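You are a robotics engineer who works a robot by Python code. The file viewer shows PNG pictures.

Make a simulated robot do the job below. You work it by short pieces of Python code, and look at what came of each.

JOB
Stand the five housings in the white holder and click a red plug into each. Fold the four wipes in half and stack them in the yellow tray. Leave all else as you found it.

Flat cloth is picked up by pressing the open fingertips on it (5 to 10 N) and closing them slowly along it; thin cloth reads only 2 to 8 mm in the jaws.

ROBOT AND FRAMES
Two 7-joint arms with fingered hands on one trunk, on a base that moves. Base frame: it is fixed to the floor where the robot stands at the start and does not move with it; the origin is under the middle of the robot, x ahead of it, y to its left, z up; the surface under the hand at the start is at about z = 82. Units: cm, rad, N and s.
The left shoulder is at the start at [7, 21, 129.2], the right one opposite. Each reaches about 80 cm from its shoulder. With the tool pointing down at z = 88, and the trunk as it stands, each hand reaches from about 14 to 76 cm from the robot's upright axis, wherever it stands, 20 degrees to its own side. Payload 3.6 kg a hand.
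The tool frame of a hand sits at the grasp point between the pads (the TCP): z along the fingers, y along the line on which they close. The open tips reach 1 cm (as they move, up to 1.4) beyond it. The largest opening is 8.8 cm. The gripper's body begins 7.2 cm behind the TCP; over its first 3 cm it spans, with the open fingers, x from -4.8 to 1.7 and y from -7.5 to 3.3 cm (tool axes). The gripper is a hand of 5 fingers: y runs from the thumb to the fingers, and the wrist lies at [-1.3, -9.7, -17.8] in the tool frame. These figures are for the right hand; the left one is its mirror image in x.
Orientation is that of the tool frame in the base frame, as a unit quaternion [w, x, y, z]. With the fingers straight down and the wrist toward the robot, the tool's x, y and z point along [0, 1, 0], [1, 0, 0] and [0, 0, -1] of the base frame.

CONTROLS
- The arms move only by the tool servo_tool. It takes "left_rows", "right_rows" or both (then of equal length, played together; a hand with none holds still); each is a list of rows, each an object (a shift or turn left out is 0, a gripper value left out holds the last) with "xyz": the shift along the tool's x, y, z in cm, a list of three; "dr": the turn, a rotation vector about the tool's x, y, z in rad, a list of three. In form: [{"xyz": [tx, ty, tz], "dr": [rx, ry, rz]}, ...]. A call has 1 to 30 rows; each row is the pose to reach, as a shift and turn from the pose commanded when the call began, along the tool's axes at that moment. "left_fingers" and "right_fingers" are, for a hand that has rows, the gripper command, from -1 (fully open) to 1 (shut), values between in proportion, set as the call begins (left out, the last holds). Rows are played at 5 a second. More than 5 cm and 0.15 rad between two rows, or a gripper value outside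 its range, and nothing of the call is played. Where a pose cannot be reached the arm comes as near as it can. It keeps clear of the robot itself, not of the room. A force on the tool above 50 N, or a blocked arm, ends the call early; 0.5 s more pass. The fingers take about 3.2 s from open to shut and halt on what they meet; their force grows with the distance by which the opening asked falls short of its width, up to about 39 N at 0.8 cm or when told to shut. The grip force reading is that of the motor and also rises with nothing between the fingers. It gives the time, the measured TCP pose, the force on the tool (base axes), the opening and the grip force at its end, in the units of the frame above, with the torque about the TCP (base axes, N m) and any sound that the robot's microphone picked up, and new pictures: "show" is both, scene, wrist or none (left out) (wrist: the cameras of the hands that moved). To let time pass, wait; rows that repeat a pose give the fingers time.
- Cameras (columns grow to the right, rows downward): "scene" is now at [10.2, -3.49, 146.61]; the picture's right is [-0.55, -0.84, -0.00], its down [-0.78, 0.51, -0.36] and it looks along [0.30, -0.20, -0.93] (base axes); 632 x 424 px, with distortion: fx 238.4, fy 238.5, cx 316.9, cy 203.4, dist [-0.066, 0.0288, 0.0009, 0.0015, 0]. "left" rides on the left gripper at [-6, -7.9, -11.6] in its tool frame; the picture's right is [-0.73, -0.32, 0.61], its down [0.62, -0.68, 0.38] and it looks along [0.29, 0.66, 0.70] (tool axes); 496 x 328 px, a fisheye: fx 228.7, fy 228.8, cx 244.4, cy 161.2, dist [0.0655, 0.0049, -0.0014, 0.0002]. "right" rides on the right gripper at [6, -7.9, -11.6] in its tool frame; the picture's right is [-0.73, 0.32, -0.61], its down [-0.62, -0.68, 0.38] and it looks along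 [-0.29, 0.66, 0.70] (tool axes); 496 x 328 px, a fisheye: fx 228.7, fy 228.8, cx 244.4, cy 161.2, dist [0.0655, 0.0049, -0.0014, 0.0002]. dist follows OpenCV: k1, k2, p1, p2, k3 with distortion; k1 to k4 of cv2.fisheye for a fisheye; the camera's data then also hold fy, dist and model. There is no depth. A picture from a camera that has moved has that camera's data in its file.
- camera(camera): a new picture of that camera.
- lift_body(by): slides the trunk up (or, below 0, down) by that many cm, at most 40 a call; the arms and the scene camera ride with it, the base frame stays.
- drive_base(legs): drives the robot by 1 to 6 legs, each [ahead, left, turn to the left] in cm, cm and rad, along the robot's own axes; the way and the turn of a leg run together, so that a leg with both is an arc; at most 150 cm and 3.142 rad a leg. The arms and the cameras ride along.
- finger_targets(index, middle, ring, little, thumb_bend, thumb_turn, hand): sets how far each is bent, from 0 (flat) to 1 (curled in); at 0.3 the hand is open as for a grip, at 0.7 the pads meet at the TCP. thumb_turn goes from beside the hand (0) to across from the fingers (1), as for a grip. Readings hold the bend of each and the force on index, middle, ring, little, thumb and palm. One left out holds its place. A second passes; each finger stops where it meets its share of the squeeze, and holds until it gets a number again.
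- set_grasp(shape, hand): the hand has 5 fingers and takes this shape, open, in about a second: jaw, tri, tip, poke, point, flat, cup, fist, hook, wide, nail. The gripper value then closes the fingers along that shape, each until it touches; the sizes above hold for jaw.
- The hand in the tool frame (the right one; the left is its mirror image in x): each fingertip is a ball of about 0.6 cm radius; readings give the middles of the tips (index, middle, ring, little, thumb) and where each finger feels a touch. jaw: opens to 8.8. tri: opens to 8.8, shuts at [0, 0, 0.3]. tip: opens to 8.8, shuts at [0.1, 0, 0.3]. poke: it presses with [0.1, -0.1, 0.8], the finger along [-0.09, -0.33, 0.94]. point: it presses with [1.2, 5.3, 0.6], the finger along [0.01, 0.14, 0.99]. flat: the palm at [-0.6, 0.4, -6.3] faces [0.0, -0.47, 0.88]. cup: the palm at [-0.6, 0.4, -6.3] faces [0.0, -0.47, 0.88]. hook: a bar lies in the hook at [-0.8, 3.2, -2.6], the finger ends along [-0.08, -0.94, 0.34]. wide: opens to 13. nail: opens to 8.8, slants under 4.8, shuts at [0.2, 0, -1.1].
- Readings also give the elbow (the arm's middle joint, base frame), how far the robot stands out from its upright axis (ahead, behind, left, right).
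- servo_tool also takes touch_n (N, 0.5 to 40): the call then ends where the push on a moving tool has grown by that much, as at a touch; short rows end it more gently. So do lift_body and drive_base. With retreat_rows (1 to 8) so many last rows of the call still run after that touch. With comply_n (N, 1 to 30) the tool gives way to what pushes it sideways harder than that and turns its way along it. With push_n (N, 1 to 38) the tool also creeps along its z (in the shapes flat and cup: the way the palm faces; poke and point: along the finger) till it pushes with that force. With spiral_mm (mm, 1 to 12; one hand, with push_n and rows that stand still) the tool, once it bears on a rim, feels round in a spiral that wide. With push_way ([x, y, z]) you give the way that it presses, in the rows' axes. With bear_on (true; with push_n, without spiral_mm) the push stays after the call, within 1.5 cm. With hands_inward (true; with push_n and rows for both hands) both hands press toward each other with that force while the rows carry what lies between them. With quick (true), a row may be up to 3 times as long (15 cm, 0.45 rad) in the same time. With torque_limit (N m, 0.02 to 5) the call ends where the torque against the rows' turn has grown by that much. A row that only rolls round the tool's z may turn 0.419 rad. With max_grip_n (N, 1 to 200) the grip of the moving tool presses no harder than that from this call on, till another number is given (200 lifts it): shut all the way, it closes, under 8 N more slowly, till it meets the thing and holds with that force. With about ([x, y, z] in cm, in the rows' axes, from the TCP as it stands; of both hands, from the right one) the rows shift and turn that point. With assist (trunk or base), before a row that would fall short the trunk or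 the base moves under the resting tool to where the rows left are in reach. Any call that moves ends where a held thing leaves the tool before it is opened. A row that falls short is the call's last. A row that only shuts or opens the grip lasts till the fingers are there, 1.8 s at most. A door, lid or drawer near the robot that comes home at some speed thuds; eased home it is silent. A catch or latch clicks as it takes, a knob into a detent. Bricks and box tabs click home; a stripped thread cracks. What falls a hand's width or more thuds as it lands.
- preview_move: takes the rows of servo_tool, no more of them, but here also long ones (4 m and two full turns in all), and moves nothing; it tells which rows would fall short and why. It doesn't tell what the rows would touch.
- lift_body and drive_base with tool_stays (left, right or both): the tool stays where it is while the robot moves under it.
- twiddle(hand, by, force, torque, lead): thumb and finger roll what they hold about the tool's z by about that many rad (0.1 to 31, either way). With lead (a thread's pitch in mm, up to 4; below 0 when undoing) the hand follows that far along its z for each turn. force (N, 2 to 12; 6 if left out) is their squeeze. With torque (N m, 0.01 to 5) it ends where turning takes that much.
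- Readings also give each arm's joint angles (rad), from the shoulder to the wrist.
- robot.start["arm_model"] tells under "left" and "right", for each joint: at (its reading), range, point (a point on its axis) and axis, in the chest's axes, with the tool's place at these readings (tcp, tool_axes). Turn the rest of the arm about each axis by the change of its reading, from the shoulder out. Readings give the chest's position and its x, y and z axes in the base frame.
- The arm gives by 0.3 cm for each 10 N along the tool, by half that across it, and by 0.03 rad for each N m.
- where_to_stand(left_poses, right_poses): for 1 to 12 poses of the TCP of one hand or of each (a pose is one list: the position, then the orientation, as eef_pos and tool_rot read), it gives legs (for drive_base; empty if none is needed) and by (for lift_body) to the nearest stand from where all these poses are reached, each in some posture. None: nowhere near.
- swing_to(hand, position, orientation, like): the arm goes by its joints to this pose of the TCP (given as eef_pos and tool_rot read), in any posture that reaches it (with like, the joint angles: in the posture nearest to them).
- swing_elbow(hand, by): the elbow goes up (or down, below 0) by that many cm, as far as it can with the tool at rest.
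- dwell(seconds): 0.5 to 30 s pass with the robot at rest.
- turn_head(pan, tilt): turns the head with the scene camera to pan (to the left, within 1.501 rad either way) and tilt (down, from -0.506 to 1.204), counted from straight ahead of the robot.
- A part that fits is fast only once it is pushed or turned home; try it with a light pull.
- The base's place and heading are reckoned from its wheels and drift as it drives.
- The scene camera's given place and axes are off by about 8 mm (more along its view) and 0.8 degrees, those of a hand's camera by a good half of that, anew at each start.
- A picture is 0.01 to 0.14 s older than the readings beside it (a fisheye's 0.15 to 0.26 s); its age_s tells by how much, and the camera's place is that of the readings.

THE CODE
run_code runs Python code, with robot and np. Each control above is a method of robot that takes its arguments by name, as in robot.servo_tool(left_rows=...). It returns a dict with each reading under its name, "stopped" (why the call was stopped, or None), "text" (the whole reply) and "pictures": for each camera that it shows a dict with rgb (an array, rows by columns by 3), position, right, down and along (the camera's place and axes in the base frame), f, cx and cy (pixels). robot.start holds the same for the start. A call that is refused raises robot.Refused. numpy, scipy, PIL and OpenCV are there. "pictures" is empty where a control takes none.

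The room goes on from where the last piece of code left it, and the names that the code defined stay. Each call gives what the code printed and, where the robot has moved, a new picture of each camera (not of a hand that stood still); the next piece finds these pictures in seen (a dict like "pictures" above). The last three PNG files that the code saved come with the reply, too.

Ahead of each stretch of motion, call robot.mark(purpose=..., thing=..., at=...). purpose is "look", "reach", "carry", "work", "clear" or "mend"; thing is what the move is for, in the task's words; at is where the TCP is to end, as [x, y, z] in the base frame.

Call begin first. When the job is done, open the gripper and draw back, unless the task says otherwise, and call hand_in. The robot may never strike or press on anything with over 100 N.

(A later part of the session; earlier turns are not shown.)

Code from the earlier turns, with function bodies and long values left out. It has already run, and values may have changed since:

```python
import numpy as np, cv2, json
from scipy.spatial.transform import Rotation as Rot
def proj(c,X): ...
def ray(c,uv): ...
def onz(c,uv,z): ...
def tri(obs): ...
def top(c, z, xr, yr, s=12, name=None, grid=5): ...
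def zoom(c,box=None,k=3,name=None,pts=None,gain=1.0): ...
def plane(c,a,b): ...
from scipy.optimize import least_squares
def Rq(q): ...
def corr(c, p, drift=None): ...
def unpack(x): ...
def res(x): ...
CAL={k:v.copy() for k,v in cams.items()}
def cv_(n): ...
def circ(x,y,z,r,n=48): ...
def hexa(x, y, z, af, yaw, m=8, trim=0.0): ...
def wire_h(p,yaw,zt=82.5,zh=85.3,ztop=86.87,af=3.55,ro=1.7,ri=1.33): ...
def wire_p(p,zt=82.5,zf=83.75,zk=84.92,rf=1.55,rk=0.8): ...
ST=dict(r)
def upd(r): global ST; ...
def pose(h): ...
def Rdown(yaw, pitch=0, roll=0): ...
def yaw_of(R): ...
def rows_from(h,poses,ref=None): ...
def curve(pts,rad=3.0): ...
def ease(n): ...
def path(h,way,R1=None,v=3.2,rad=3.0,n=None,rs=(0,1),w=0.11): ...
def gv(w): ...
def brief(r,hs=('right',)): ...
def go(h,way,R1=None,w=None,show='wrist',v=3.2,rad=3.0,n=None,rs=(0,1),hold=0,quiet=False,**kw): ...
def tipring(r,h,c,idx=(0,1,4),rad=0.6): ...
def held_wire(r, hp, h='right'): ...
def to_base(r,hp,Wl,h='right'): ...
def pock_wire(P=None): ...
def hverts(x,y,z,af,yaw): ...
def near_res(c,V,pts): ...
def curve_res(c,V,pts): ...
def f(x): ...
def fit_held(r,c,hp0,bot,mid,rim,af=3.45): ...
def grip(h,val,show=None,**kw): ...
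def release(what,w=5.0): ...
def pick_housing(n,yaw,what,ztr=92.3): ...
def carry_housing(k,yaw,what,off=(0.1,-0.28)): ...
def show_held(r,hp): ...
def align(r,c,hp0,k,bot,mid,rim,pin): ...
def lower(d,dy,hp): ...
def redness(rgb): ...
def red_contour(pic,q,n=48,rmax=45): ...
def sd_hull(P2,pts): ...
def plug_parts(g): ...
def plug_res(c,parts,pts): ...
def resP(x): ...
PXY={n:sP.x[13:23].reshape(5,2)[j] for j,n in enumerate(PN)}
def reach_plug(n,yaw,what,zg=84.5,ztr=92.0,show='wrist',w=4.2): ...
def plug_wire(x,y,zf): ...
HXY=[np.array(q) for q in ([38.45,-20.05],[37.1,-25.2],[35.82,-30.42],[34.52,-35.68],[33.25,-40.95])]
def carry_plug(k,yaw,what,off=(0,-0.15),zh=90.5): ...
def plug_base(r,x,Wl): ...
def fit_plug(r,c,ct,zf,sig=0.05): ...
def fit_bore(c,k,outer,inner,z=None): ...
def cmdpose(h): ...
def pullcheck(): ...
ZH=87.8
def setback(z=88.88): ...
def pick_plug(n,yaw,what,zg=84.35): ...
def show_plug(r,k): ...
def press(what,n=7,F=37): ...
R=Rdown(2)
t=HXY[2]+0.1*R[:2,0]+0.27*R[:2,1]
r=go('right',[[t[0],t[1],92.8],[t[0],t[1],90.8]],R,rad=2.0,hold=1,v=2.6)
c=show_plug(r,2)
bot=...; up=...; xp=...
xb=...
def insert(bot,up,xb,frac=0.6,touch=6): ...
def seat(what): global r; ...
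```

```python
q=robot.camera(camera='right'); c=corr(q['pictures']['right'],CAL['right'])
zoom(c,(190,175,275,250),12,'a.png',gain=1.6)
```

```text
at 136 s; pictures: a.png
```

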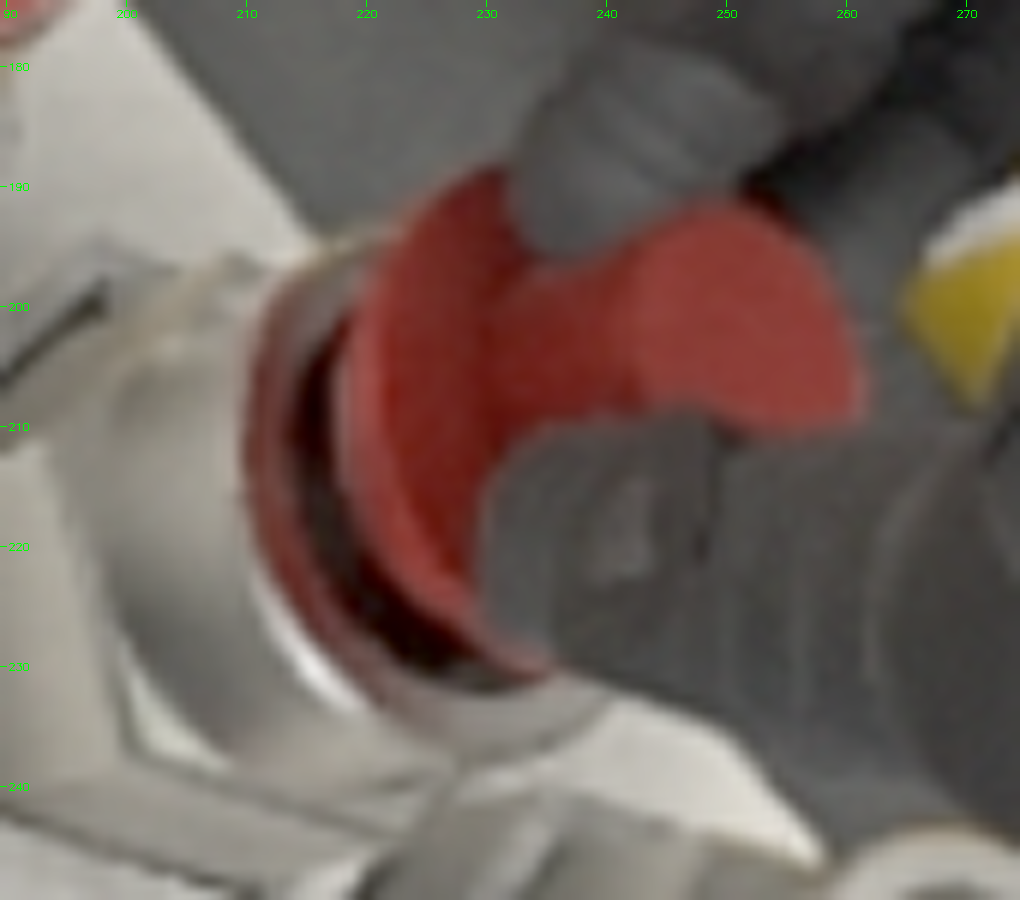

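```python
xp,bot,up=fit_plug(ST,c,[(231,188.3),(225.5,191.5),(220.5,198),(217.5,206),(218,215),(221.5,222.5),(228,228.3),(234,231),(248,191),(255,193.7),(259.7,200),(262,207.5)],1.02,sig=0.1)
xb=fit_bore(c,2,[(209.2,212),(211,223),(216.5,232.5),(223,237),(231,238.3),(237,236),(211,201),(217,195)],[(214,211),(215.7,221),(221,229),(229,232.5),(216.5,202.5)])
print('shift',xb[:2]-bot[:2])
zoom(c,(190,175,275,250),12,'a.png',pts=proj(c,np.vstack([circ(*xb[:2],ZH,xb[2]),circ(*xb[:2],ZH,xb[3]),plug_base(ST,xp,plug_wire(0,0,0))])),gain=1.4)
```

```text
plug [-0.274 -0.148  0.928  0.113  0.043] rms 0.7612165612843926 bottom [ 36.001 -30.501  87.792] up [ 0.062 -0.021  0.998]
bore [ 35.854 -30.467   1.695   1.272] rms 0.3678301565616838
shift [-0.147  0.035]
at 136 s; pictures: a.png
```

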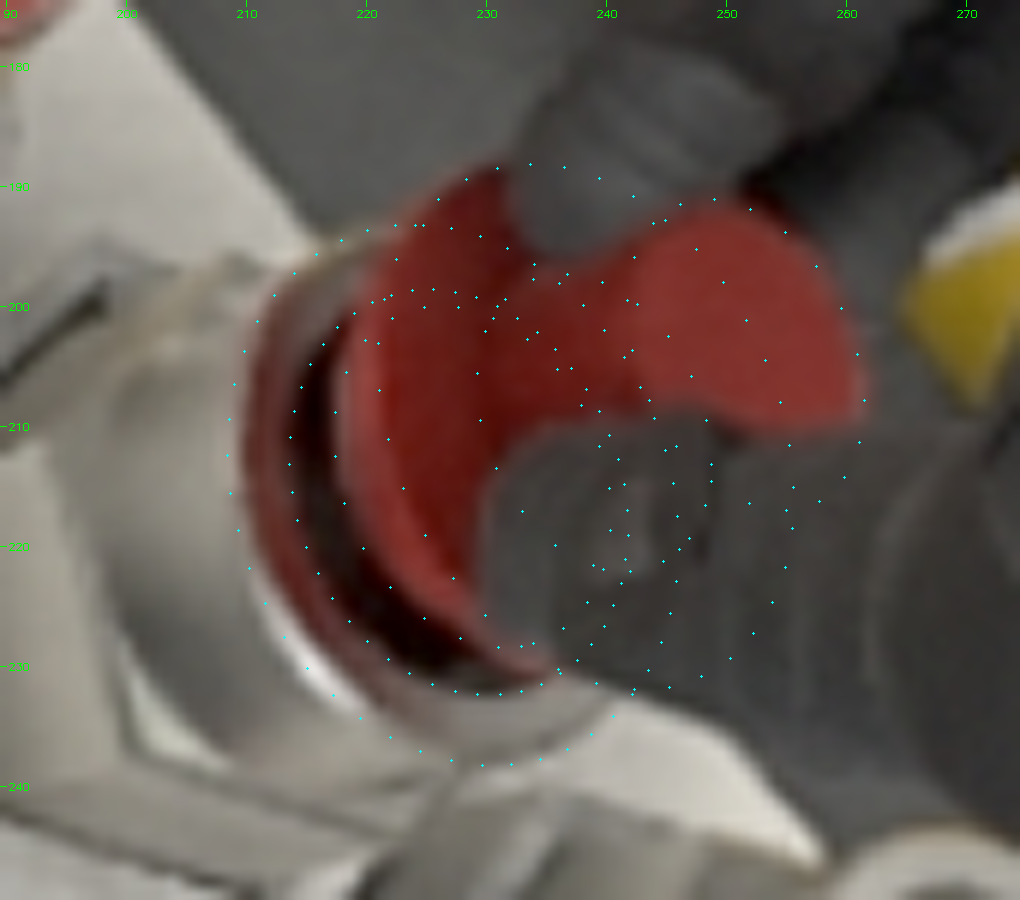

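```python
ref=cmdpose('right'); p,R=pose('right'); print(ref[0],p)
robot.mark(purpose="work",thing="third red plug into the bore",at=[35.9,-30.2,88.8])
Q=Rot.from_rotvec(np.cross(up,[0,0,1])*0.3).as_matrix(); p1=bot+Q@(p-bot)+np.array([-0.22,0.04,0]); R1=Q@R
ps=[(np.r_[p1[:2],z],R1) for z in (89.95,89.9,89.65,89.4,89.2,89.0,88.8)]
r=upd(robot.servo_tool(right_rows=rows_from('right',ps,ref),touch_n=6,show='wrist')); brief(r)
zoom(r['pictures']['right'],(190,175,275,250),7,'a.png',gain=1.4)
if r['right_eef_pos'][2]<89.68:
    r=press("third red plug, click it home"); zoom(r['pictures']['right'],(190,175,275,250),7,'b.png',gain=1.4)
    if 'snap' in r['text']: r,zs=pullcheck(); zoom(r['pictures']['right'],(190,175,275,250),7,'c.png',gain=1.4)
```

```text
[ 36.115 -30.226  89.712] [ 36.16 -30.23  89.84]
t 137.7 stopped: stopped in row 6 (right hand): the force on the tool changed by as much as was asked; the commanded pose now lies on the row's line, as far along as the tool got
right [35.87, -30.18, 89.72] yaw 2.1 z-axis [ 0.065 -0.024 -0.998] F [-1.9, 0.9, 2.2] T [0.04, -0.03, 0.02] w 0.93 g 16.0 ff [4.9, 8.0, 0.0, 0.0, 14.2, 0.1]
   tips [[0.82, 0.47, 0.24], [-0.87, 1.05, 0.33], [-2.08, -0.35, -5.53], [-3.14, -0.45, -5.84], [-0.12, -1.26, 0.1]] q [0.211, 0.541, -0.201, 1.679, 0.405, -1.072, 0.215] elbow [-3.8, -36.4, 103.8]
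  >> right joints allow a turn about the tool's z of: [1.222, -1.745]
  >> stops so far: 1
  >> stopped in row 6 (right hand): the force on the tool changed by as much as was asked; the commanded pose now lies on the row's line, as far along as the tool got
at 138 s; pictures: scene, a.png
```

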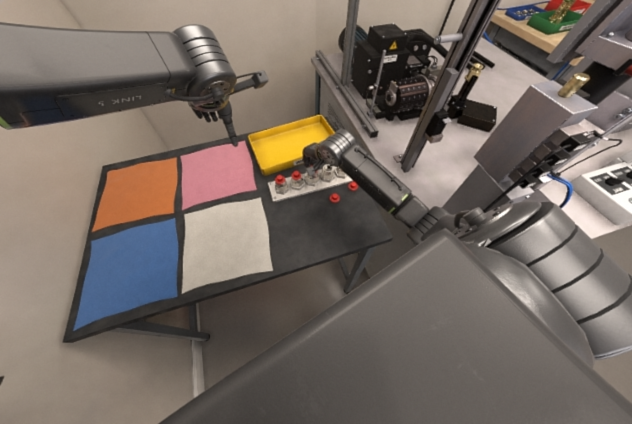

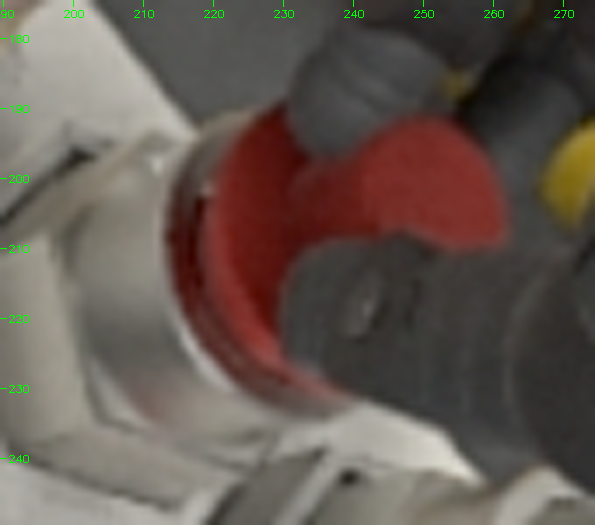

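```python
q=robot.camera(camera='right'); c=corr(q['pictures']['right'],CAL['right'])
zoom(c,(190,175,275,250),12,'a.png',gain=1.6)
print(r['text'])
```

```text
clock: 137.7
left_eef_pos: [36.84, -9.64, 114.1]
left_tool_rot: [-0.002, 0.707, 0.707, 0.001]
left_contact_force: [-0.6, -0.3, 0.8]
left_wrist_torque: [0.06, 0.01, 0.03]
left_gripper_width: 8.77
left_grasp_force: 0.1
left_shape: jaw
left_bend: [0.3, 0.3, 0.3, 0.3, 0.3, 0.97]
left_finger forces: [0.1, 0.0, 0.1, 0.0, 0.1, 0.0]
left_fingertips: [[-0.51, 4.85, 0.17], [0.97, 5.01, 0.35], [2.29, 4.94, 0.06], [3.67, 4.8, -1.61], [-0.01, -4.9, 0.06]]
left_joint angles: [1.922, 0.003, -1.922, 1.433, -1.834, 1.197, -1.611]
left_elbow: [16.9, 18.4, 138.8]
right_eef_pos: [35.87, -30.18, 89.72]
right_tool_rot: [0.032, 0.694, 0.719, 0.014]
right_contact_force: [-1.9, 0.9, 2.2]
right_wrist_torque: [0.04, -0.03, 0.02]
right_gripper_width: 0.93
right_grasp_force: 16.0
right_shape: tri
right_bend: [0.7, 0.67, 1.0, 1.0, 0.63, 1.0]
right_finger forces: [4.9, 8.0, 0.0, 0.0, 14.2, 0.1]
right_fingertips: [[0.82, 0.47, 0.24], [-0.87, 1.05, 0.33], [-2.08, -0.35, -5.53], [-3.14, -0.45, -5.84], [-0.12, -1.26, 0.1]]
right_touch: [[0.54, 0.41, 0.29], [-0.78, 0.69, 0.31], -, -, [-0.2, -0.87, 0.19]]
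right_joint angles: [0.211, 0.541, -0.201, 1.679, 0.405, -1.072, 0.215]
right_elbow: [-3.8, -36.4, 103.8]
right joints allow a turn about the tool's z of: [1.222, -1.745]
trunk travel left (down, up): [-82.8, 11.2]
robot x, y, heading: [-19.16, -0.53, 0.002]
stands out: [62.0, 27.0, 27.0, 44.0]
chest position: [-18.9, -0.25, 129.17]
chest axes: [[1.0, 0.0019, -0.0023], [-0.0019, 1.0, 0.0009], [0.0023, -0.0009, 1.0]]
head pan, tilt: [-0.55, 1.0]
stops so far: 1
stopped in row 6 (right hand): the force on the tool changed by as much as was asked; the commanded pose now lies on the row's line, as far along as the tool got
at 138 s; pictures: a.png
```

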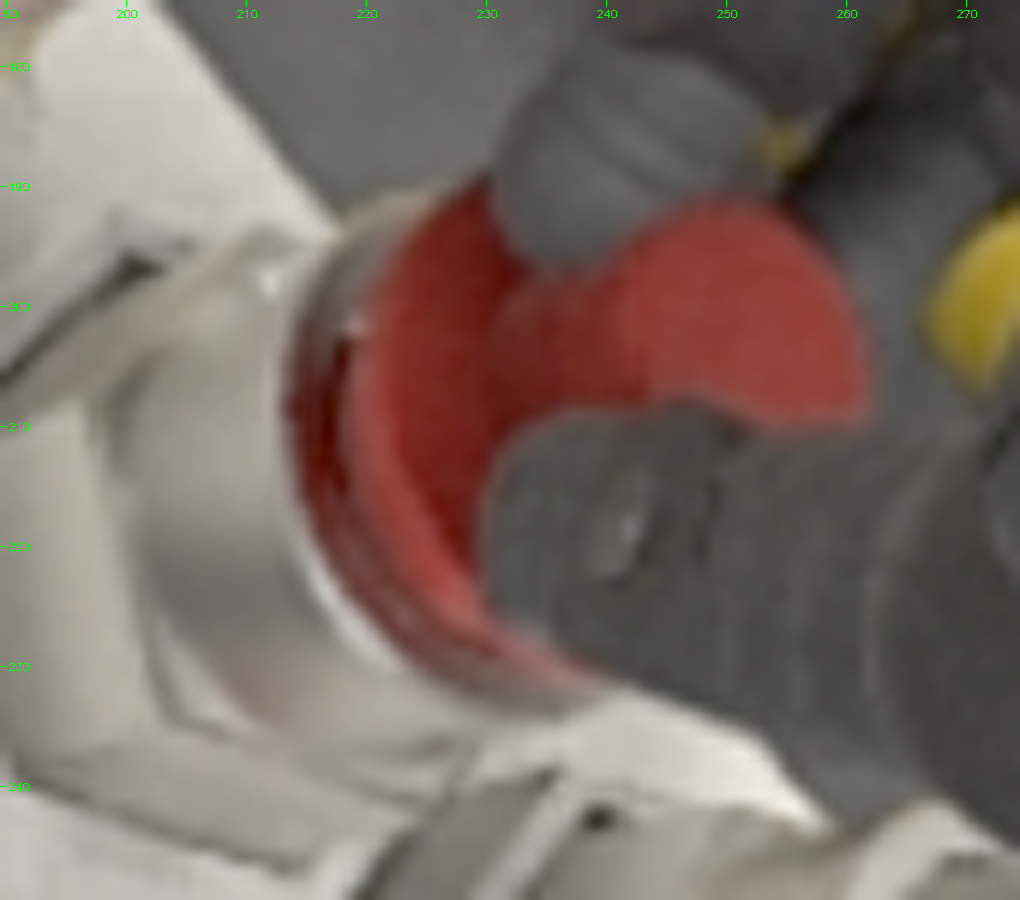

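```python
xp,bot,up=fit_plug(ST,c,[(229.5,189.3),(225,192.5),(221,198.5),(218,207),(218.3,215),(222,223),(228,228.5),(235,231.3),(249,191),(255.5,193.5),(260,199.5),(262.3,207.5)],1.02,sig=0.15)
s=least_squares(lambda x:curve_res(c,circ(x[0],x[1],ZH,1.70,300),[(212.7,208),(214,219),(219,228),(226,233),(234,234.5),(214.5,198),(220,191.7)]),xb[:2]); print(s.x,s.fun)
print('shift',s.x-bot[:2])
zoom(c,(190,175,275,250),12,'a.png',pts=proj(c,np.vstack([circ(*s.x,ZH,1.7),circ(*s.x,ZH,1.275),plug_base(ST,xp,plug_wire(0,0,0))])),gain=1.6)
```

```text
plug [-0.323 -0.167  0.902  0.142  0.043] rms 0.7105882325298314 bottom [ 35.687 -30.515  87.7  ] up [ 0.078 -0.014  0.997]
[ 35.889 -30.514] [-0.696  0.14   0.608  0.165 -0.433 -0.113  0.287]
shift [0.203 0.002]
at 138 s; pictures: a.png
```

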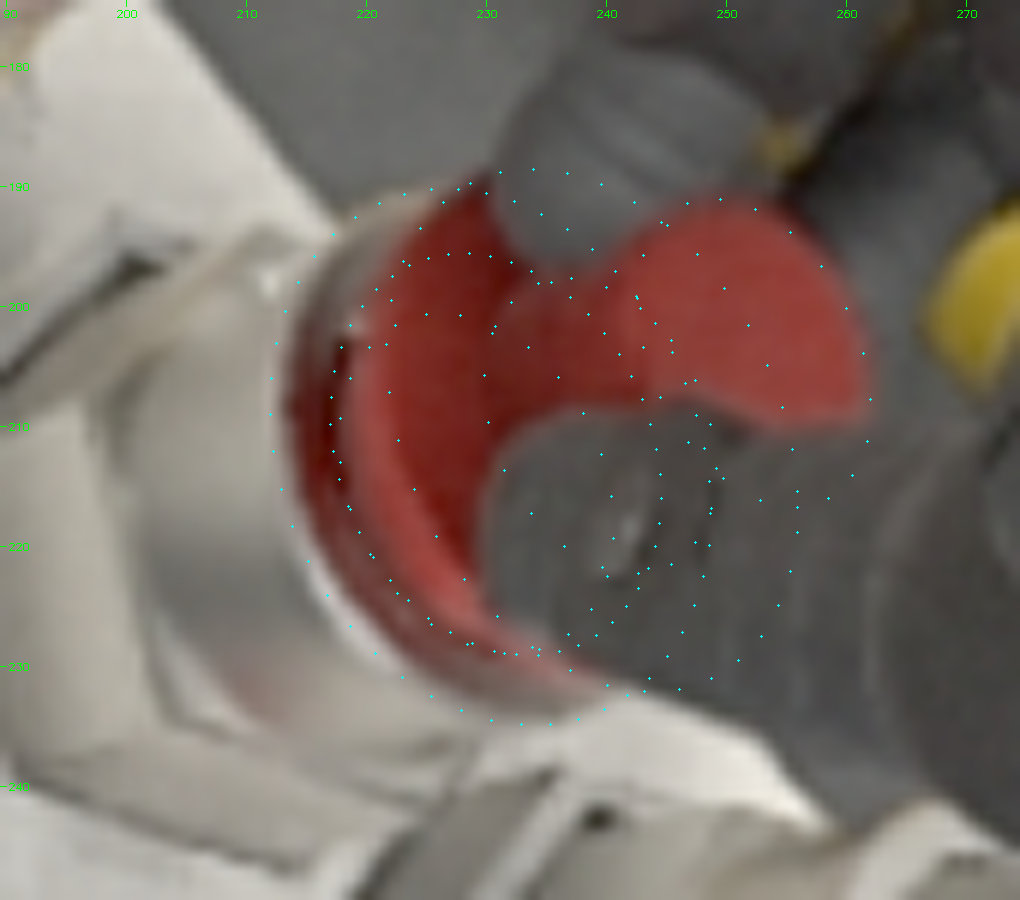

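```python
ref=cmdpose('right'); p,R=pose('right'); print(ref[0],p)
Q=Rot.from_rotvec(np.cross(up,[0,0,1])*0.6).as_matrix(); p1=bot+Q@(p-bot)+np.array([0.16,0.02,0]); R1=Q@R
ps=[(np.r_[p1[:2],z],R1) for z in (89.95,89.95,89.7,89.45,89.25,89.05,88.85)]
r=upd(robot.servo_tool(right_rows=rows_from('right',ps,ref),touch_n=6,show='wrist')); brief(r)
zoom(r['pictures']['right'],(190,175,275,250),10,'a.png',gain=1.5)
if r['right_eef_pos'][2]<89.62:
    r=press("third red plug, click it home"); zoom(r['pictures']['right'],(190,175,275,250),7,'b.png',gain=1.4)
    if 'snap' in r['text']: r,zs=pullcheck(); zoom(r['pictures']['right'],(190,175,275,250),7,'c.png',gain=1.4)
```

```text
[ 35.851 -30.191  89.624] [ 35.87 -30.18  89.72]
t 139.5 stopped: stopped in row 6 (right hand): the force on the tool changed by as much as was asked; the commanded pose now lies on the row's line, as far along as the tool got
right [35.9, -30.16, 89.7] yaw 2.2 z-axis [ 0.115 -0.033 -0.993] F [0.0, 0.7, 2.0] T [0.02, -0.04, 0.02] w 0.93 g 15.7 ff [6.0, 10.8, 0.1, 0.0, 13.8, 0.1]
   tips [[0.82, 0.47, 0.24], [-0.87, 1.05, 0.33], [-2.08, -0.35, -5.53], [-3.14, -0.45, -5.84], [-0.12, -1.26, 0.1]] q [0.178, 0.538, -0.192, 1.7, 0.372, -1.019, 0.225] elbow [-4.6, -36.4, 103.5]
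  >> right joints allow a turn about the tool's z of: [1.222, -2.094]
  >> stops so far: 1
  >> stopped in row 6 (right hand): the force on the tool changed by as much as was asked; the commanded pose now lies on the row's line, as far along as the tool got
at 140 s; pictures: scene, a.png
```

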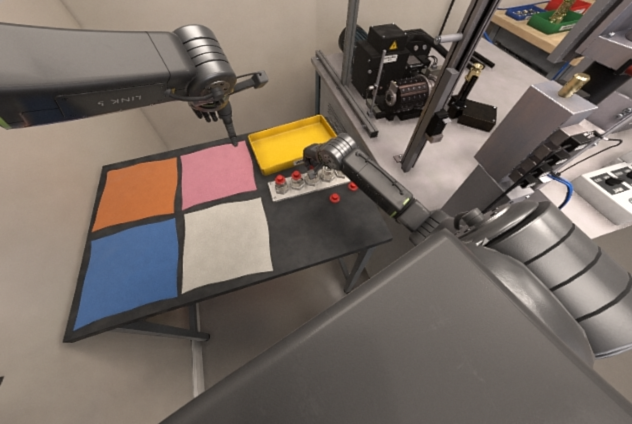

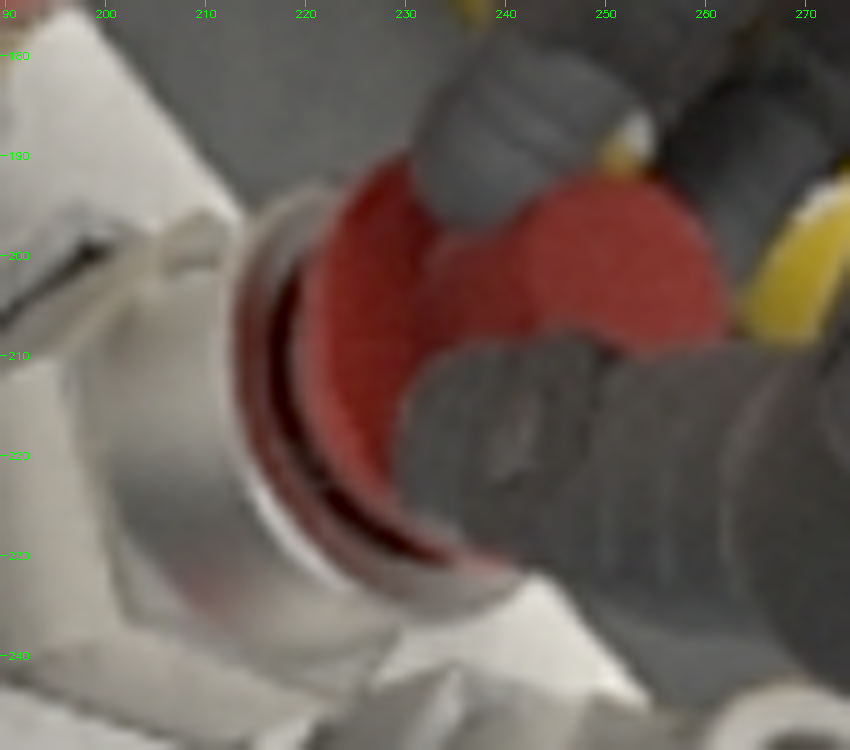

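```python
q=robot.camera(camera='right'); c=corr(q['pictures']['right'],CAL['right'])
xp,bot,up=fit_plug(ST,c,[(230,189.3),(225.5,192.5),(221.3,198.5),(218.7,207),(219,215),(222.5,222.5),(228,227.7),(235,230.7),(249,191.2),(255.5,193),(260.3,199),(262.7,207)],0.98,sig=0.15)
xb=fit_bore(c,2,[(212.3,209),(213.7,220),(218,229),(225,234.5),(233,236.3),(239,234.3),(214,199),(220,193)],[(216.3,209),(218,219),(223,227),(231,231),(218.5,201)])
print('shift',xb[:2]-bot[:2])
if np.linalg.norm(xb[:2]-bot[:2])<0.15:
    r=press("third red plug, click it home",n=4,F=18); zoom(r['pictures']['right'],(190,175,275,250),10,'a.png',gain=1.5)
```

```text
plug [-0.37  -0.102  0.902  0.12   0.036] rms 0.5744623805182328 bottom [ 35.908 -30.565  87.685] up [0.005 0.002 1.   ]
bore [ 35.838 -30.484   1.685   1.279] rms 0.4718449237507203
shift [-0.07   0.081]
t 140.7 stopped: None
right [35.84, -30.0, 89.26] yaw 2.2 z-axis [ 0.118 -0.036 -0.992] F [-4.9, 1.6, 13.6] T [0.03, 0.04, 0.04] w 0.99 g 16.1 ff [6.1, 10.5, 0.0, 0.0, 18.1, 0.1]
   tips [[0.81, 0.42, 0.22], [-0.93, 0.85, 0.16], [-2.08, -0.35, -5.53], [-3.14, -0.45, -5.84], [-0.12, -1.41, 0.24]] q [0.18, 0.531, -0.197, 1.677, 0.365, -0.998, 0.222] elbow [-4.6, -36.1, 103.4]
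  >> right joints allow a turn about the tool's z of: [1.396, -1.92]
  >> stops so far: 1
at 141 s; pictures: scene, right, a.png
```

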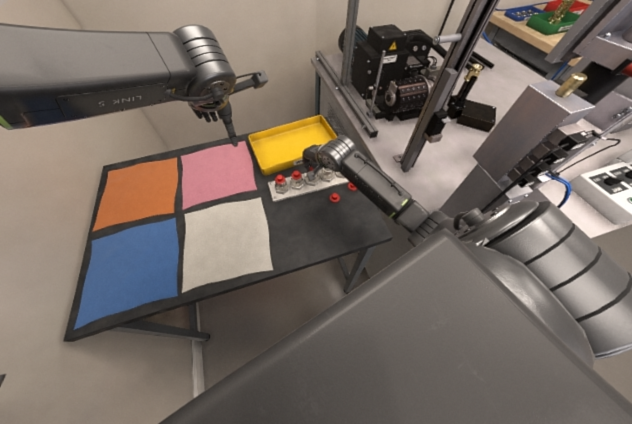

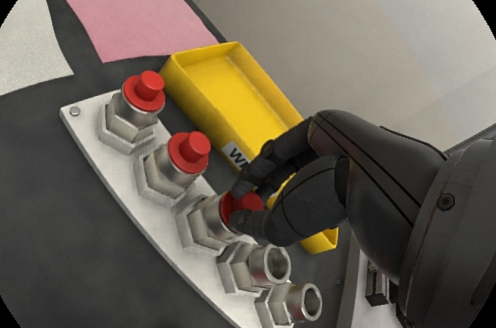

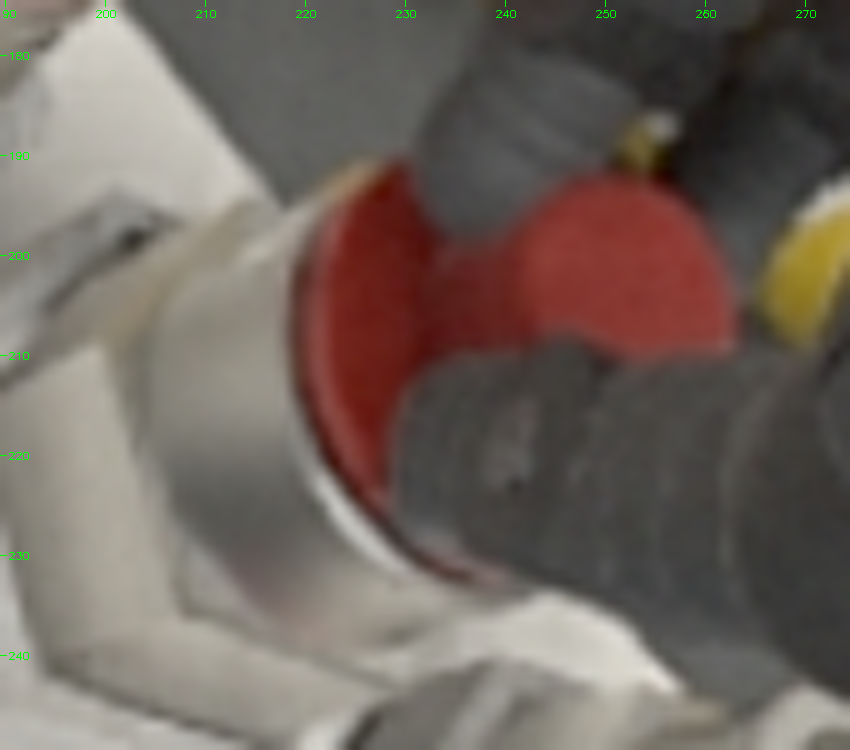

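```python
r=press("third red plug, click it home",n=6); zoom(r['pictures']['right'],(190,175,275,250),7,'b.png',gain=1.4)
if 'snap' in r['text']: r,zs=pullcheck(); zoom(r['pictures']['right'],(190,175,275,250),7,'c.png',gain=1.4)
```

```text
t 142.1 stopped: None
right [35.86, -30.01, 89.06] yaw 2.1 z-axis [ 0.131 -0.043 -0.991] F [-5.4, 0.9, 36.5] T [-0.18, 0.05, -0.05] w 1.04 g 15.9 ff [14.9, 30.5, 0.0, 0.0, 26.5, 0.0]
   tips [[0.81, 0.42, 0.22], [-0.81, 0.88, 0.17], [-2.08, -0.35, -5.53], [-3.14, -0.45, -5.84], [-0.03, -1.45, 0.21]] q [0.18, 0.524, -0.199, 1.662, 0.353, -0.976, 0.22] elbow [-4.5, -36.0, 103.3]
  >> right joints allow a turn about the tool's z of: [1.396, -1.92]
  >> stops so far: 1
at 142 s; pictures: scene, b.png
```

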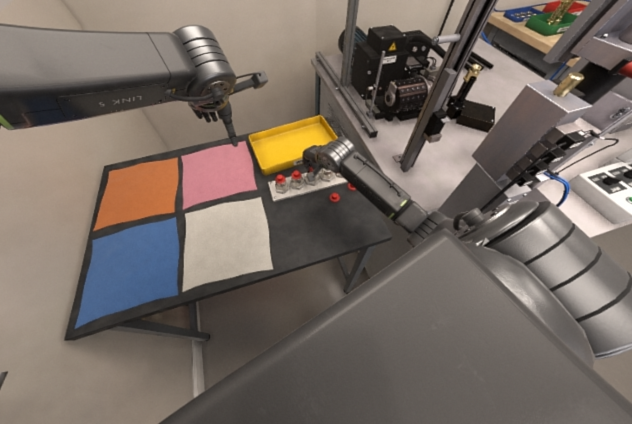

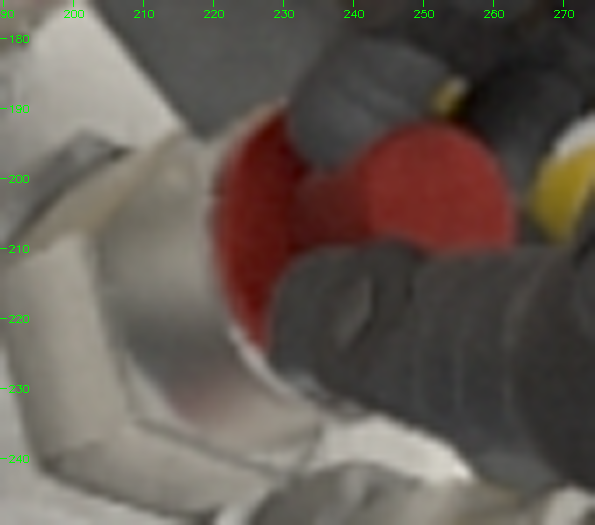

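```python
print(r['text'][r['text'].find('right_eef'):])
ref=cmdpose('right'); p,R=pose('right'); print(ref[0],p)
ps=[(ref[0]+np.array([-0.1*k,0.03*k,-dz]),R) for k,dz in ((0.5,0.08),(1,0.16),(1,0.24),(1,0.32),(1,0.38),(1,0.38),(1,0.38))]
r=upd(robot.servo_tool(right_rows=rows_from('right',ps,ref),show='wrist')); brief(r)
zoom(r['pictures']['right'],(190,175,275,250),10,'b.png',gain=1.4)
```

```text
right_eef_pos: [35.86, -30.01, 89.06]
right_tool_rot: [0.062, 0.693, 0.717, 0.03]
right_contact_force: [-5.4, 0.9, 36.5]
right_mean force: [-5.41, 0.95, 28.9]
right_wrist_torque: [-0.18, 0.05, -0.05]
right_gripper_width: 1.04
right_grasp_force: 15.9
right_shape: tri
right_bend: [0.71, 0.7, 1.0, 1.0, 0.63, 1.0]
right_finger forces: [14.9, 30.5, 0.0, 0.0, 26.5, 0.0]
right_fingertips: [[0.81, 0.42, 0.22], [-0.81, 0.88, 0.17], [-2.08, -0.35, -5.53], [-3.14, -0.45, -5.84], [-0.03, -1.45, 0.21]]
right_touch: [[0.56, 0.27, 0.23], [-0.79, 0.65, 0.57], -, -, [-0.1, -1.28, 0.33]]
right_joint angles: [0.18, 0.524, -0.199, 1.662, 0.353, -0.976, 0.22]
right_elbow: [-4.5, -36.0, 103.3]
right joints allow a turn about the tool's z of: [1.396, -1.92]
trunk travel left (down, up): [-82.8, 11.2]
robot x, y, heading: [-19.16, -0.53, 0.002]
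stands out: [62.0, 27.0, 27.0, 43.0]
chest position: [-19.53, 0.05, 129.19]
chest axes: [[1.0, 0.0019, 0.0029], [-0.0019, 1.0, -0.0016], [-0.0029, 0.0016, 1.0]]
head pan, tilt: [-0.55, 1.0]
stops so far: 1
[ 35.997 -30.177  87.201] [ 35.86 -30.01  89.06]
t 143.8 stopped: None
right [35.82, -29.99, 89.01] yaw 2.0 z-axis [ 0.139 -0.043 -0.989] F [-2.6, -0.4, 42.1] T [-0.18, 0.01, -0.02] w 1.1 g 15.7 ff [17.4, 32.6, 0.0, 0.1, 25.8, 0.1]
   tips [[0.81, 0.42, 0.22], [-0.86, 0.96, 0.06], [-2.08, -0.35, -5.53], [-3.14, -0.45, -5.84], [-0.03, -1.45, 0.21]] q [0.173, 0.52, -0.197, 1.663, 0.344, -0.963, 0.223] elbow [-4.7, -35.9, 103.2]
  >> right joints allow a turn about the tool's z of: [1.396, -1.92]
  >> stops so far: 1
at 144 s; pictures: scene, b.png
```

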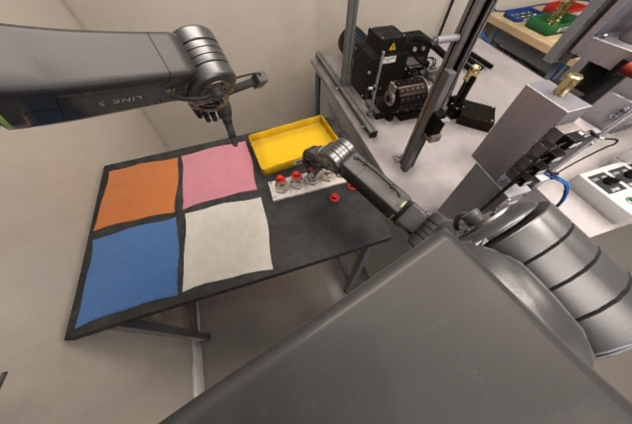

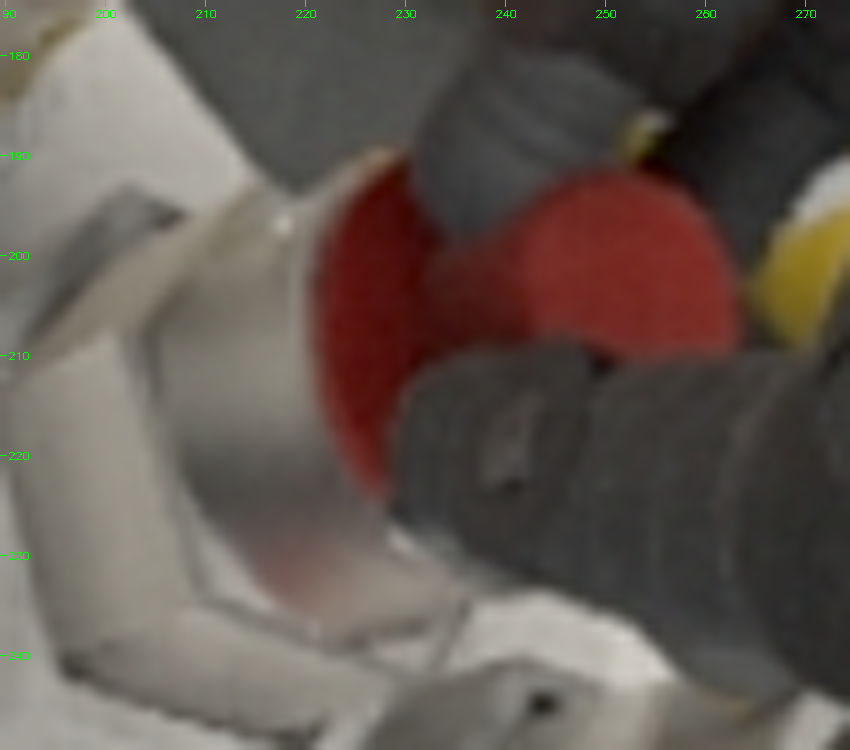

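```python
ref=cmdpose('right'); p,R=pose('right'); print(ref[0],p)
Rc=Rot.from_rotvec(np.cross(R[:,2],np.array([0.115,-0.033,-0.993]))).as_matrix()@R  # commanded turn, without the give
ref=(ref[0],Rc)
piv=np.array([35.84,-30.47,88.3]); p0=np.array([35.84,-30.05,89.2])
Q=Rot.from_rotvec(np.cross(Rc[:,2],np.array([0.015,0,-1]))).as_matrix()
ps=[(np.r_[p0[:2],87.8],Rc),(np.r_[p0[:2],88.6],Rc),(np.r_[p0[:2],89.1],Rc)]
for f_ in (0.35,0.7,1.0,1.0):
    Qf=Rot.from_rotvec(Rot.from_matrix(Q).as_rotvec()*f_).as_matrix(); pp=piv+Qf@(p0-piv); ps.append((np.r_[pp[:2],89.1],Qf@Rc))
print(ps[-1][0])
robot.mark(purpose="mend",thing="third red plug, hand upright for the press",at=[float(v) for v in ps[-1][0]])
r=upd(robot.servo_tool(right_rows=rows_from('right',ps,ref),show='wrist')); brief(r)
zoom(r['pictures']['right'],(190,175,275,250),8,'a.png',gain=1.4)
if 'snap' not in r['text']:
    r=press("third red plug, click it home",n=7); zoom(r['pictures']['right'],(190,175,275,250),8,'b.png',gain=1.4)
if 'snap' in r['text']: r,zs=pullcheck(); zoom(r['pictures']['right'],(190,175,275,250),8,'c.png',gain=1.4)
```

```text
[ 35.925 -30.109  86.821] [ 35.82 -29.99  89.01]
[ 35.93 -30.08  89.1 ]
t 145.4 stopped: None
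right [35.93, -30.09, 89.37] yaw 1.8 z-axis [ 0.026 -0.008 -1.   ] F [0.8, -0.8, 5.4] T [-0.09, -0.16, 0.04] w 0.95 g 15.6 ff [9.7, 21.5, 0.0, 0.1, 14.5, 0.0]
   tips [[0.75, 0.49, 0.13], [-0.62, 1.01, 0.15], [-2.08, -0.35, -5.53], [-3.14, -0.45, -5.84], [-0.03, -1.45, 0.21]] q [0.237, 0.538, -0.208, 1.648, 0.435, -1.105, 0.209] elbow [-3.1, -36.3, 103.9]
  >> right joints allow a turn about the tool's z of: [1.222, -1.571]
  >> stops so far: 1
t 147.4 stopped: None
right [36.03, -29.96, 88.6] yaw 1.7 z-axis [ 0.028 -0.005 -1.   ] F [0.7, -0.7, 34.2] T [0.04, 0.14, -0.01] w 1.25 g 7.0 ff [18.4, 8.0, 0.0, 0.0, 17.8, 0.1]
   tips [[0.75, 0.43, 0.23], [-0.79, 1.1, 0.19], [-2.09, -0.48, -5.11], [-2.98, -0.6, -5.62], [-0.15, -1.51, 0.14]] q [0.244, 0.525, -0.215, 1.602, 0.435, -1.068, 0.197] elbow [-2.8, -36.0, 103.8]
  >> right joints allow a turn about the tool's z of: [1.222, -1.571]
  >> heard: snap
  >> stops so far: 1
cmd [ 35.878 -30.113  86.886] meas [ 36.03 -29.96  88.6 ]
t 149.3 stopped: None
right [35.99, -30.05, 89.16] yaw 1.8 z-axis [ 0.017 -0.003 -1.   ] F [0.6, -0.7, -3.2] T [0.06, -0.05, 0.0] w 0.81 g 15.9 ff [6.9, 11.2, 0.1, 0.0, 12.4, 0.0]
   tips [[0.75, 0.43, 0.23], [-0.77, 1.06, 0.31], [-2.14, -0.27, -5.5], [-3.1, -0.36, -5.93], [-0.14, -1.34, 0.29]] q [0.241, 0.534, -0.209, 1.641, 0.438, -1.107, 0.209] elbow [-3.0, -36.2, 103.9]
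  >> right joints allow a turn about the tool's z of: [1.047, -1.571]
  >> stops so far: 1
at 149 s; pictures: scene, right, left, a.png, b.png, c.png
```

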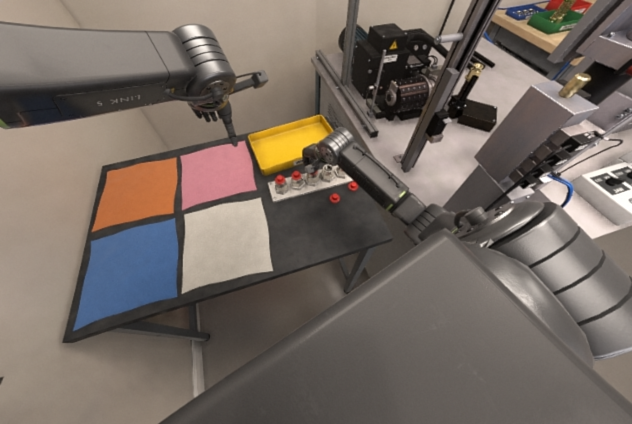

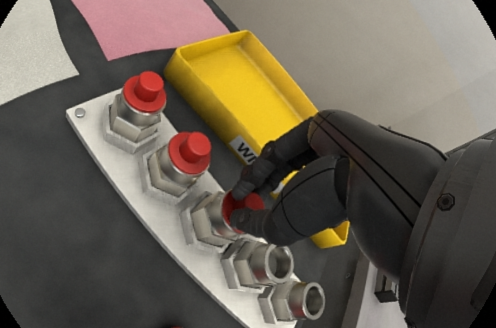

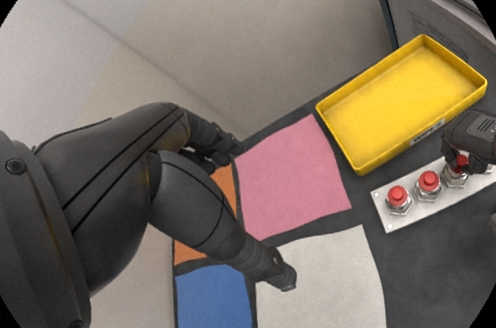

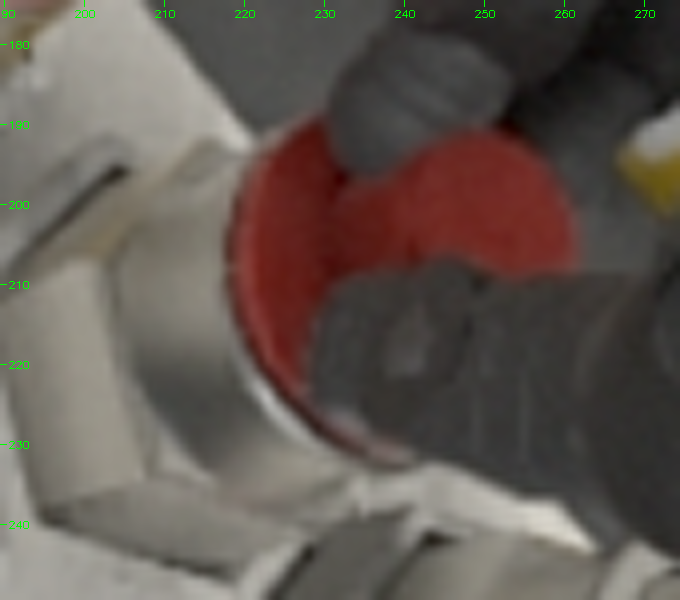

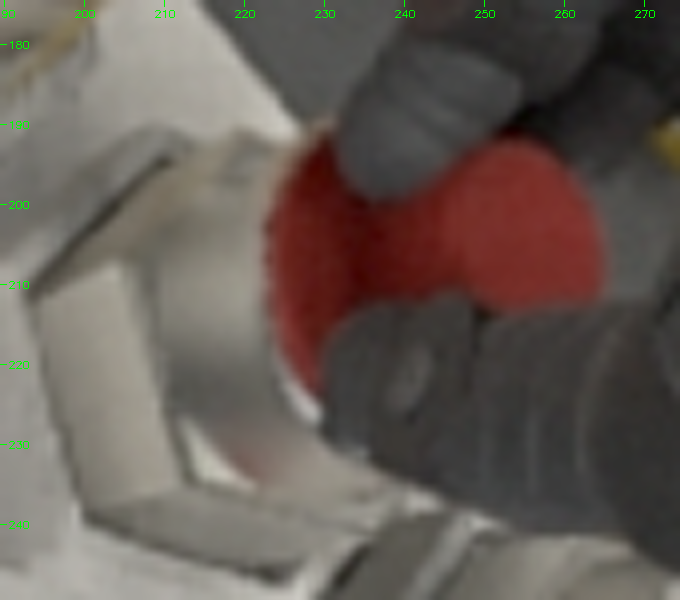

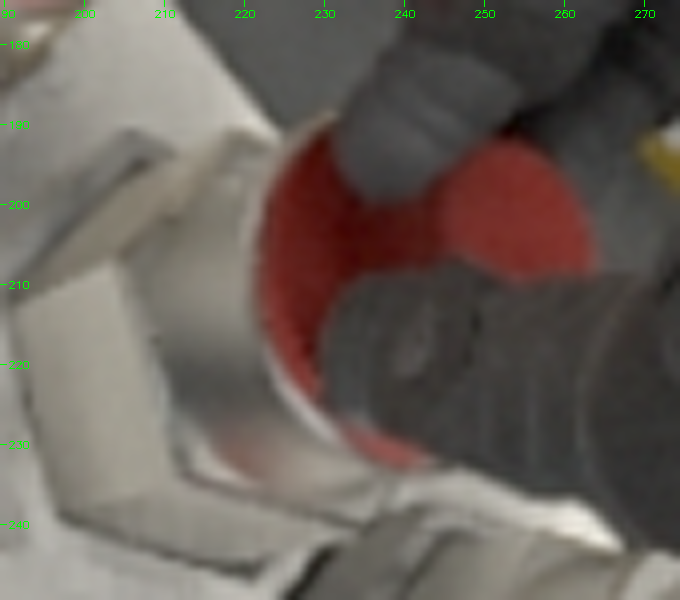

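```python
def pick_plug(n,yaw,what,zg=84.33):
    R=Rdown(yaw); t=PXY[n]+0.2*R[:2,1]+0.05*R[:2,0]; p,_=pose('right')
    robot.mark(purpose="reach",thing=what,at=[float(t[0]),float(t[1]),zg])
    go('right',[[p[0],p[1],92.0],[t[0],t[1],90.5],[t[0],t[1],zg]],R,w=3.6,rad=2.0,rs=(0.12,0.8),show=None,v=2.6,quiet=True)
    r=upd(robot.servo_tool(right_rows=[{}],right_fingers=1.0,max_grip_n=16))
    if r['right_grasp_force']<14.5: r=upd(robot.servo_tool(right_rows=[{},{}]))
    brief(r); print(r['stands out']); return r
def carry_plug(k,yaw,what,off=(-0.1,-0.25),zh=90.8):
    R=Rdown(yaw); t=HXY[k]-off[0]*R[:2,0]-off[1]*R[:2,1]; p,_=pose('right')
    robot.mark(purpose="carry",thing=what,at=[float(t[0]),float(t[1]),88.8])
    r=go('right',[[p[0]+0.5,p[1],91.3],[t[0],t[1],91.8],[t[0],t[1],zh]],R,rad=2.0,rs=(0.2,0.85),hold=1,v=2.2); print(r['stands out']); return r
setback(88.72); release("third red plug",3.4)
r=pick_plug('PD',2,"fourth red plug")
if 0.4<r['right_gripper_width']<1.6 and r['right_elbow'][1]>-39.5:
    r=carry_plug(3,2,"fourth red plug to its housing"); c=show_plug(r,3)
```

```text
set [35.94, -30.03, 88.82] [1.7, 0.3, -0.5]
opened 3.49 [0.2, -0.4, -0.2]
t 157.5 stopped: None
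right [25.97, -32.74, 84.38] yaw 2.1 z-axis [ 0.001  0.001 -1.   ] F [0.2, -0.1, -0.4] T [0.0, -0.02, 0.0] w 0.72 g 16.3 ff [9.1, 11.5, 0.1, 0.0, 14.3, 0.0]
   tips [[0.79, 0.65, 0.25], [-0.8, 1.0, 0.43], [-2.13, -0.54, -5.45], [-3.08, -0.37, -5.86], [0.02, -1.24, 0.29]] q [-0.143, 0.62, -0.075, 1.829, 0.468, -0.958, 0.215] elbow [-12.8, -38.8, 103.9]
  >> right joints allow a turn about the tool's z of: [1.222, -3.316]
  >> stops so far: 1
[62.0, 27.0, 27.0, 46.0]
t 160.0 stopped: None
right [34.79, -35.57, 90.71] yaw 2.1 z-axis [ 0.001  0.001 -1.   ] F [0.0, -0.4, -0.5] T [0.05, -0.04, 0.02] w 0.72 g 15.6 ff [7.6, 9.6, 0.0, 0.0, 14.0, 0.0]
   tips [[0.79, 0.65, 0.25], [-0.79, 0.92, 0.36], [-2.21, -0.42, -5.53], [-3.06, -0.34, -5.97], [0.02, -1.24, 0.29]] q [0.209, 0.658, -0.134, 1.634, 0.607, -1.101, 0.124] elbow [-4.2, -39.6, 105.8]
  >> right joints allow a turn about the tool's z of: [0.698, -1.396]
  >> stops so far: 1
[62.0, 27.0, 27.0, 47.0]
at 160 s; pictures: scene, right, a.png
```

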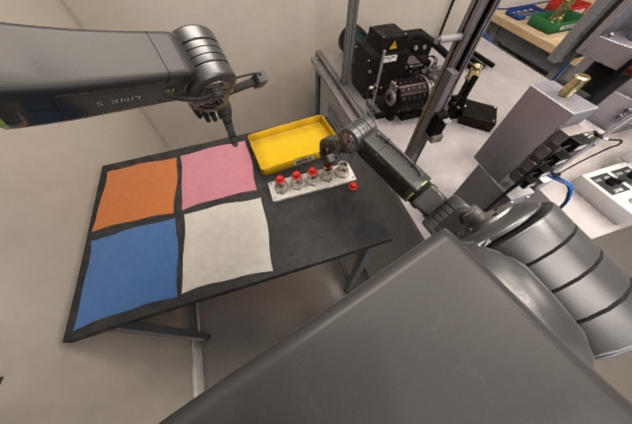

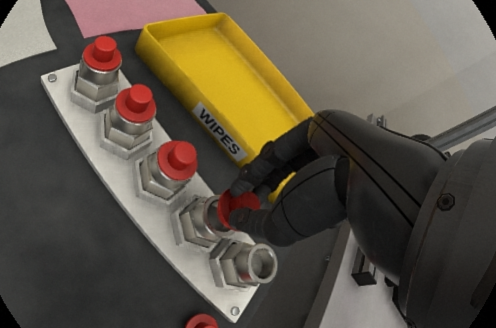

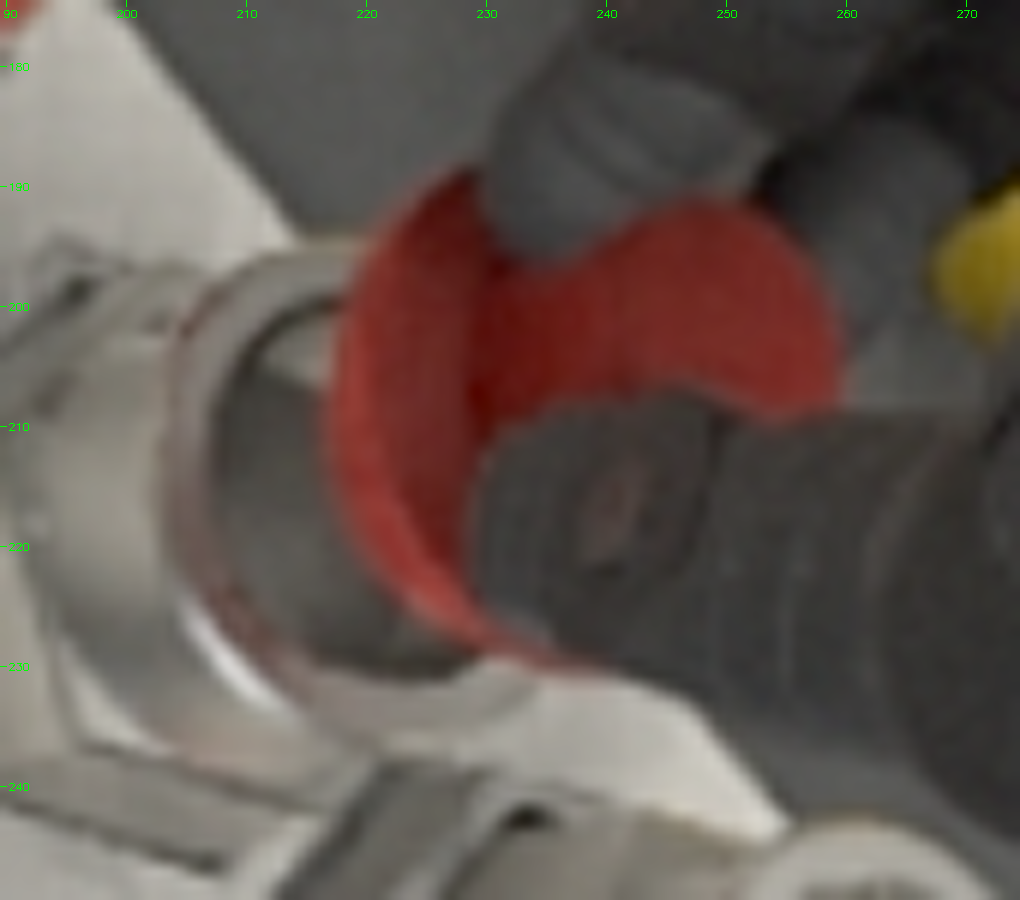

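```python
def insert(bot,up,xb,frac=0.6,touch=6):
    p,R=pose('right'); w_=np.cross(up,[0,0,1])*frac
    if np.linalg.norm(w_)>0.035: w_*=0.035/np.linalg.norm(w_)
    Q=Rot.from_rotvec(w_).as_matrix()
    p1=bot+Q@(p-bot)+np.r_[xb[:2]-bot[:2],0]; R1=Q@R
    z0=p[2]; ps=[(np.r_[p1[:2],z],R1) for z in (z0-0.15,z0-0.45,90.0,89.7,89.45,89.2,89.0,88.8)]
    r=upd(robot.servo_tool(right_rows=rows_from('right',ps),touch_n=touch,show='wrist')); brief(r); return r
xp,bot,up=fit_plug(r,c,[(228.5,188.3),(223.5,191.7),(219,198),(216.3,207),(216.7,216),(220.3,223.5),(227,228.5),(235,230.8),(247,191),(253.5,193),(258,199),(260,206.5)],1.0,sig=0.07)
xb=fit_bore(c,3,[(202,212),(204,223),(209.5,232),(216,236),(227,236.7),(204.5,201),(211,195.5),(218,194)],[(206.8,212),(208.7,221.5),(213.5,228),(222,231.3),(209.5,203),(215,199.7)])
print('shift',xb[:2]-bot[:2]); assert np.linalg.norm(xb[:2]-bot[:2])<0.5
xb[:2]+=[-0.05,0.04]
seat("fourth red plug")
```

```text
plug [-0.178 -0.194  0.971  0.146  0.044] rms 0.7923152273382719 bottom [ 34.44  -35.709  88.629] up [ 0.146 -0.04   0.989]
bore [ 34.518 -35.625   1.697   1.271] rms 0.25678292534443453
shift [0.078 0.084]
t 162.0 stopped: stopped in row 8 (right hand): the force on the tool changed by as much as was asked; the commanded pose now lies on the row's line, as far along as the tool got
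right [34.73, -35.38, 89.72] yaw 2.1 z-axis [ 0.031 -0.005 -1.   ] F [-0.7, 0.3, 1.0] T [0.03, 0.0, 0.0] w 0.75 g 15.8 ff [6.2, 8.2, 0.0, 0.0, 14.4, 0.0]
   tips [[0.78, 0.56, 0.3], [-1.0, 0.79, 0.25], [-2.21, -0.42, -5.53], [-3.06, -0.34, -5.97], [0.13, -1.36, 0.16]] q [0.182, 0.644, -0.134, 1.632, 0.578, -1.044, 0.124] elbow [-4.8, -39.3, 105.3]
  >> right joints allow a turn about the tool's z of: [1.396, -1.571]
  >> stops so far: 1
  >> stopped in row 8 (right hand): the force on the tool changed by as much as was asked; the commanded pose now lies on the row's line, as far along as the tool got
at 162 s; pictures: scene, right, a.png
```

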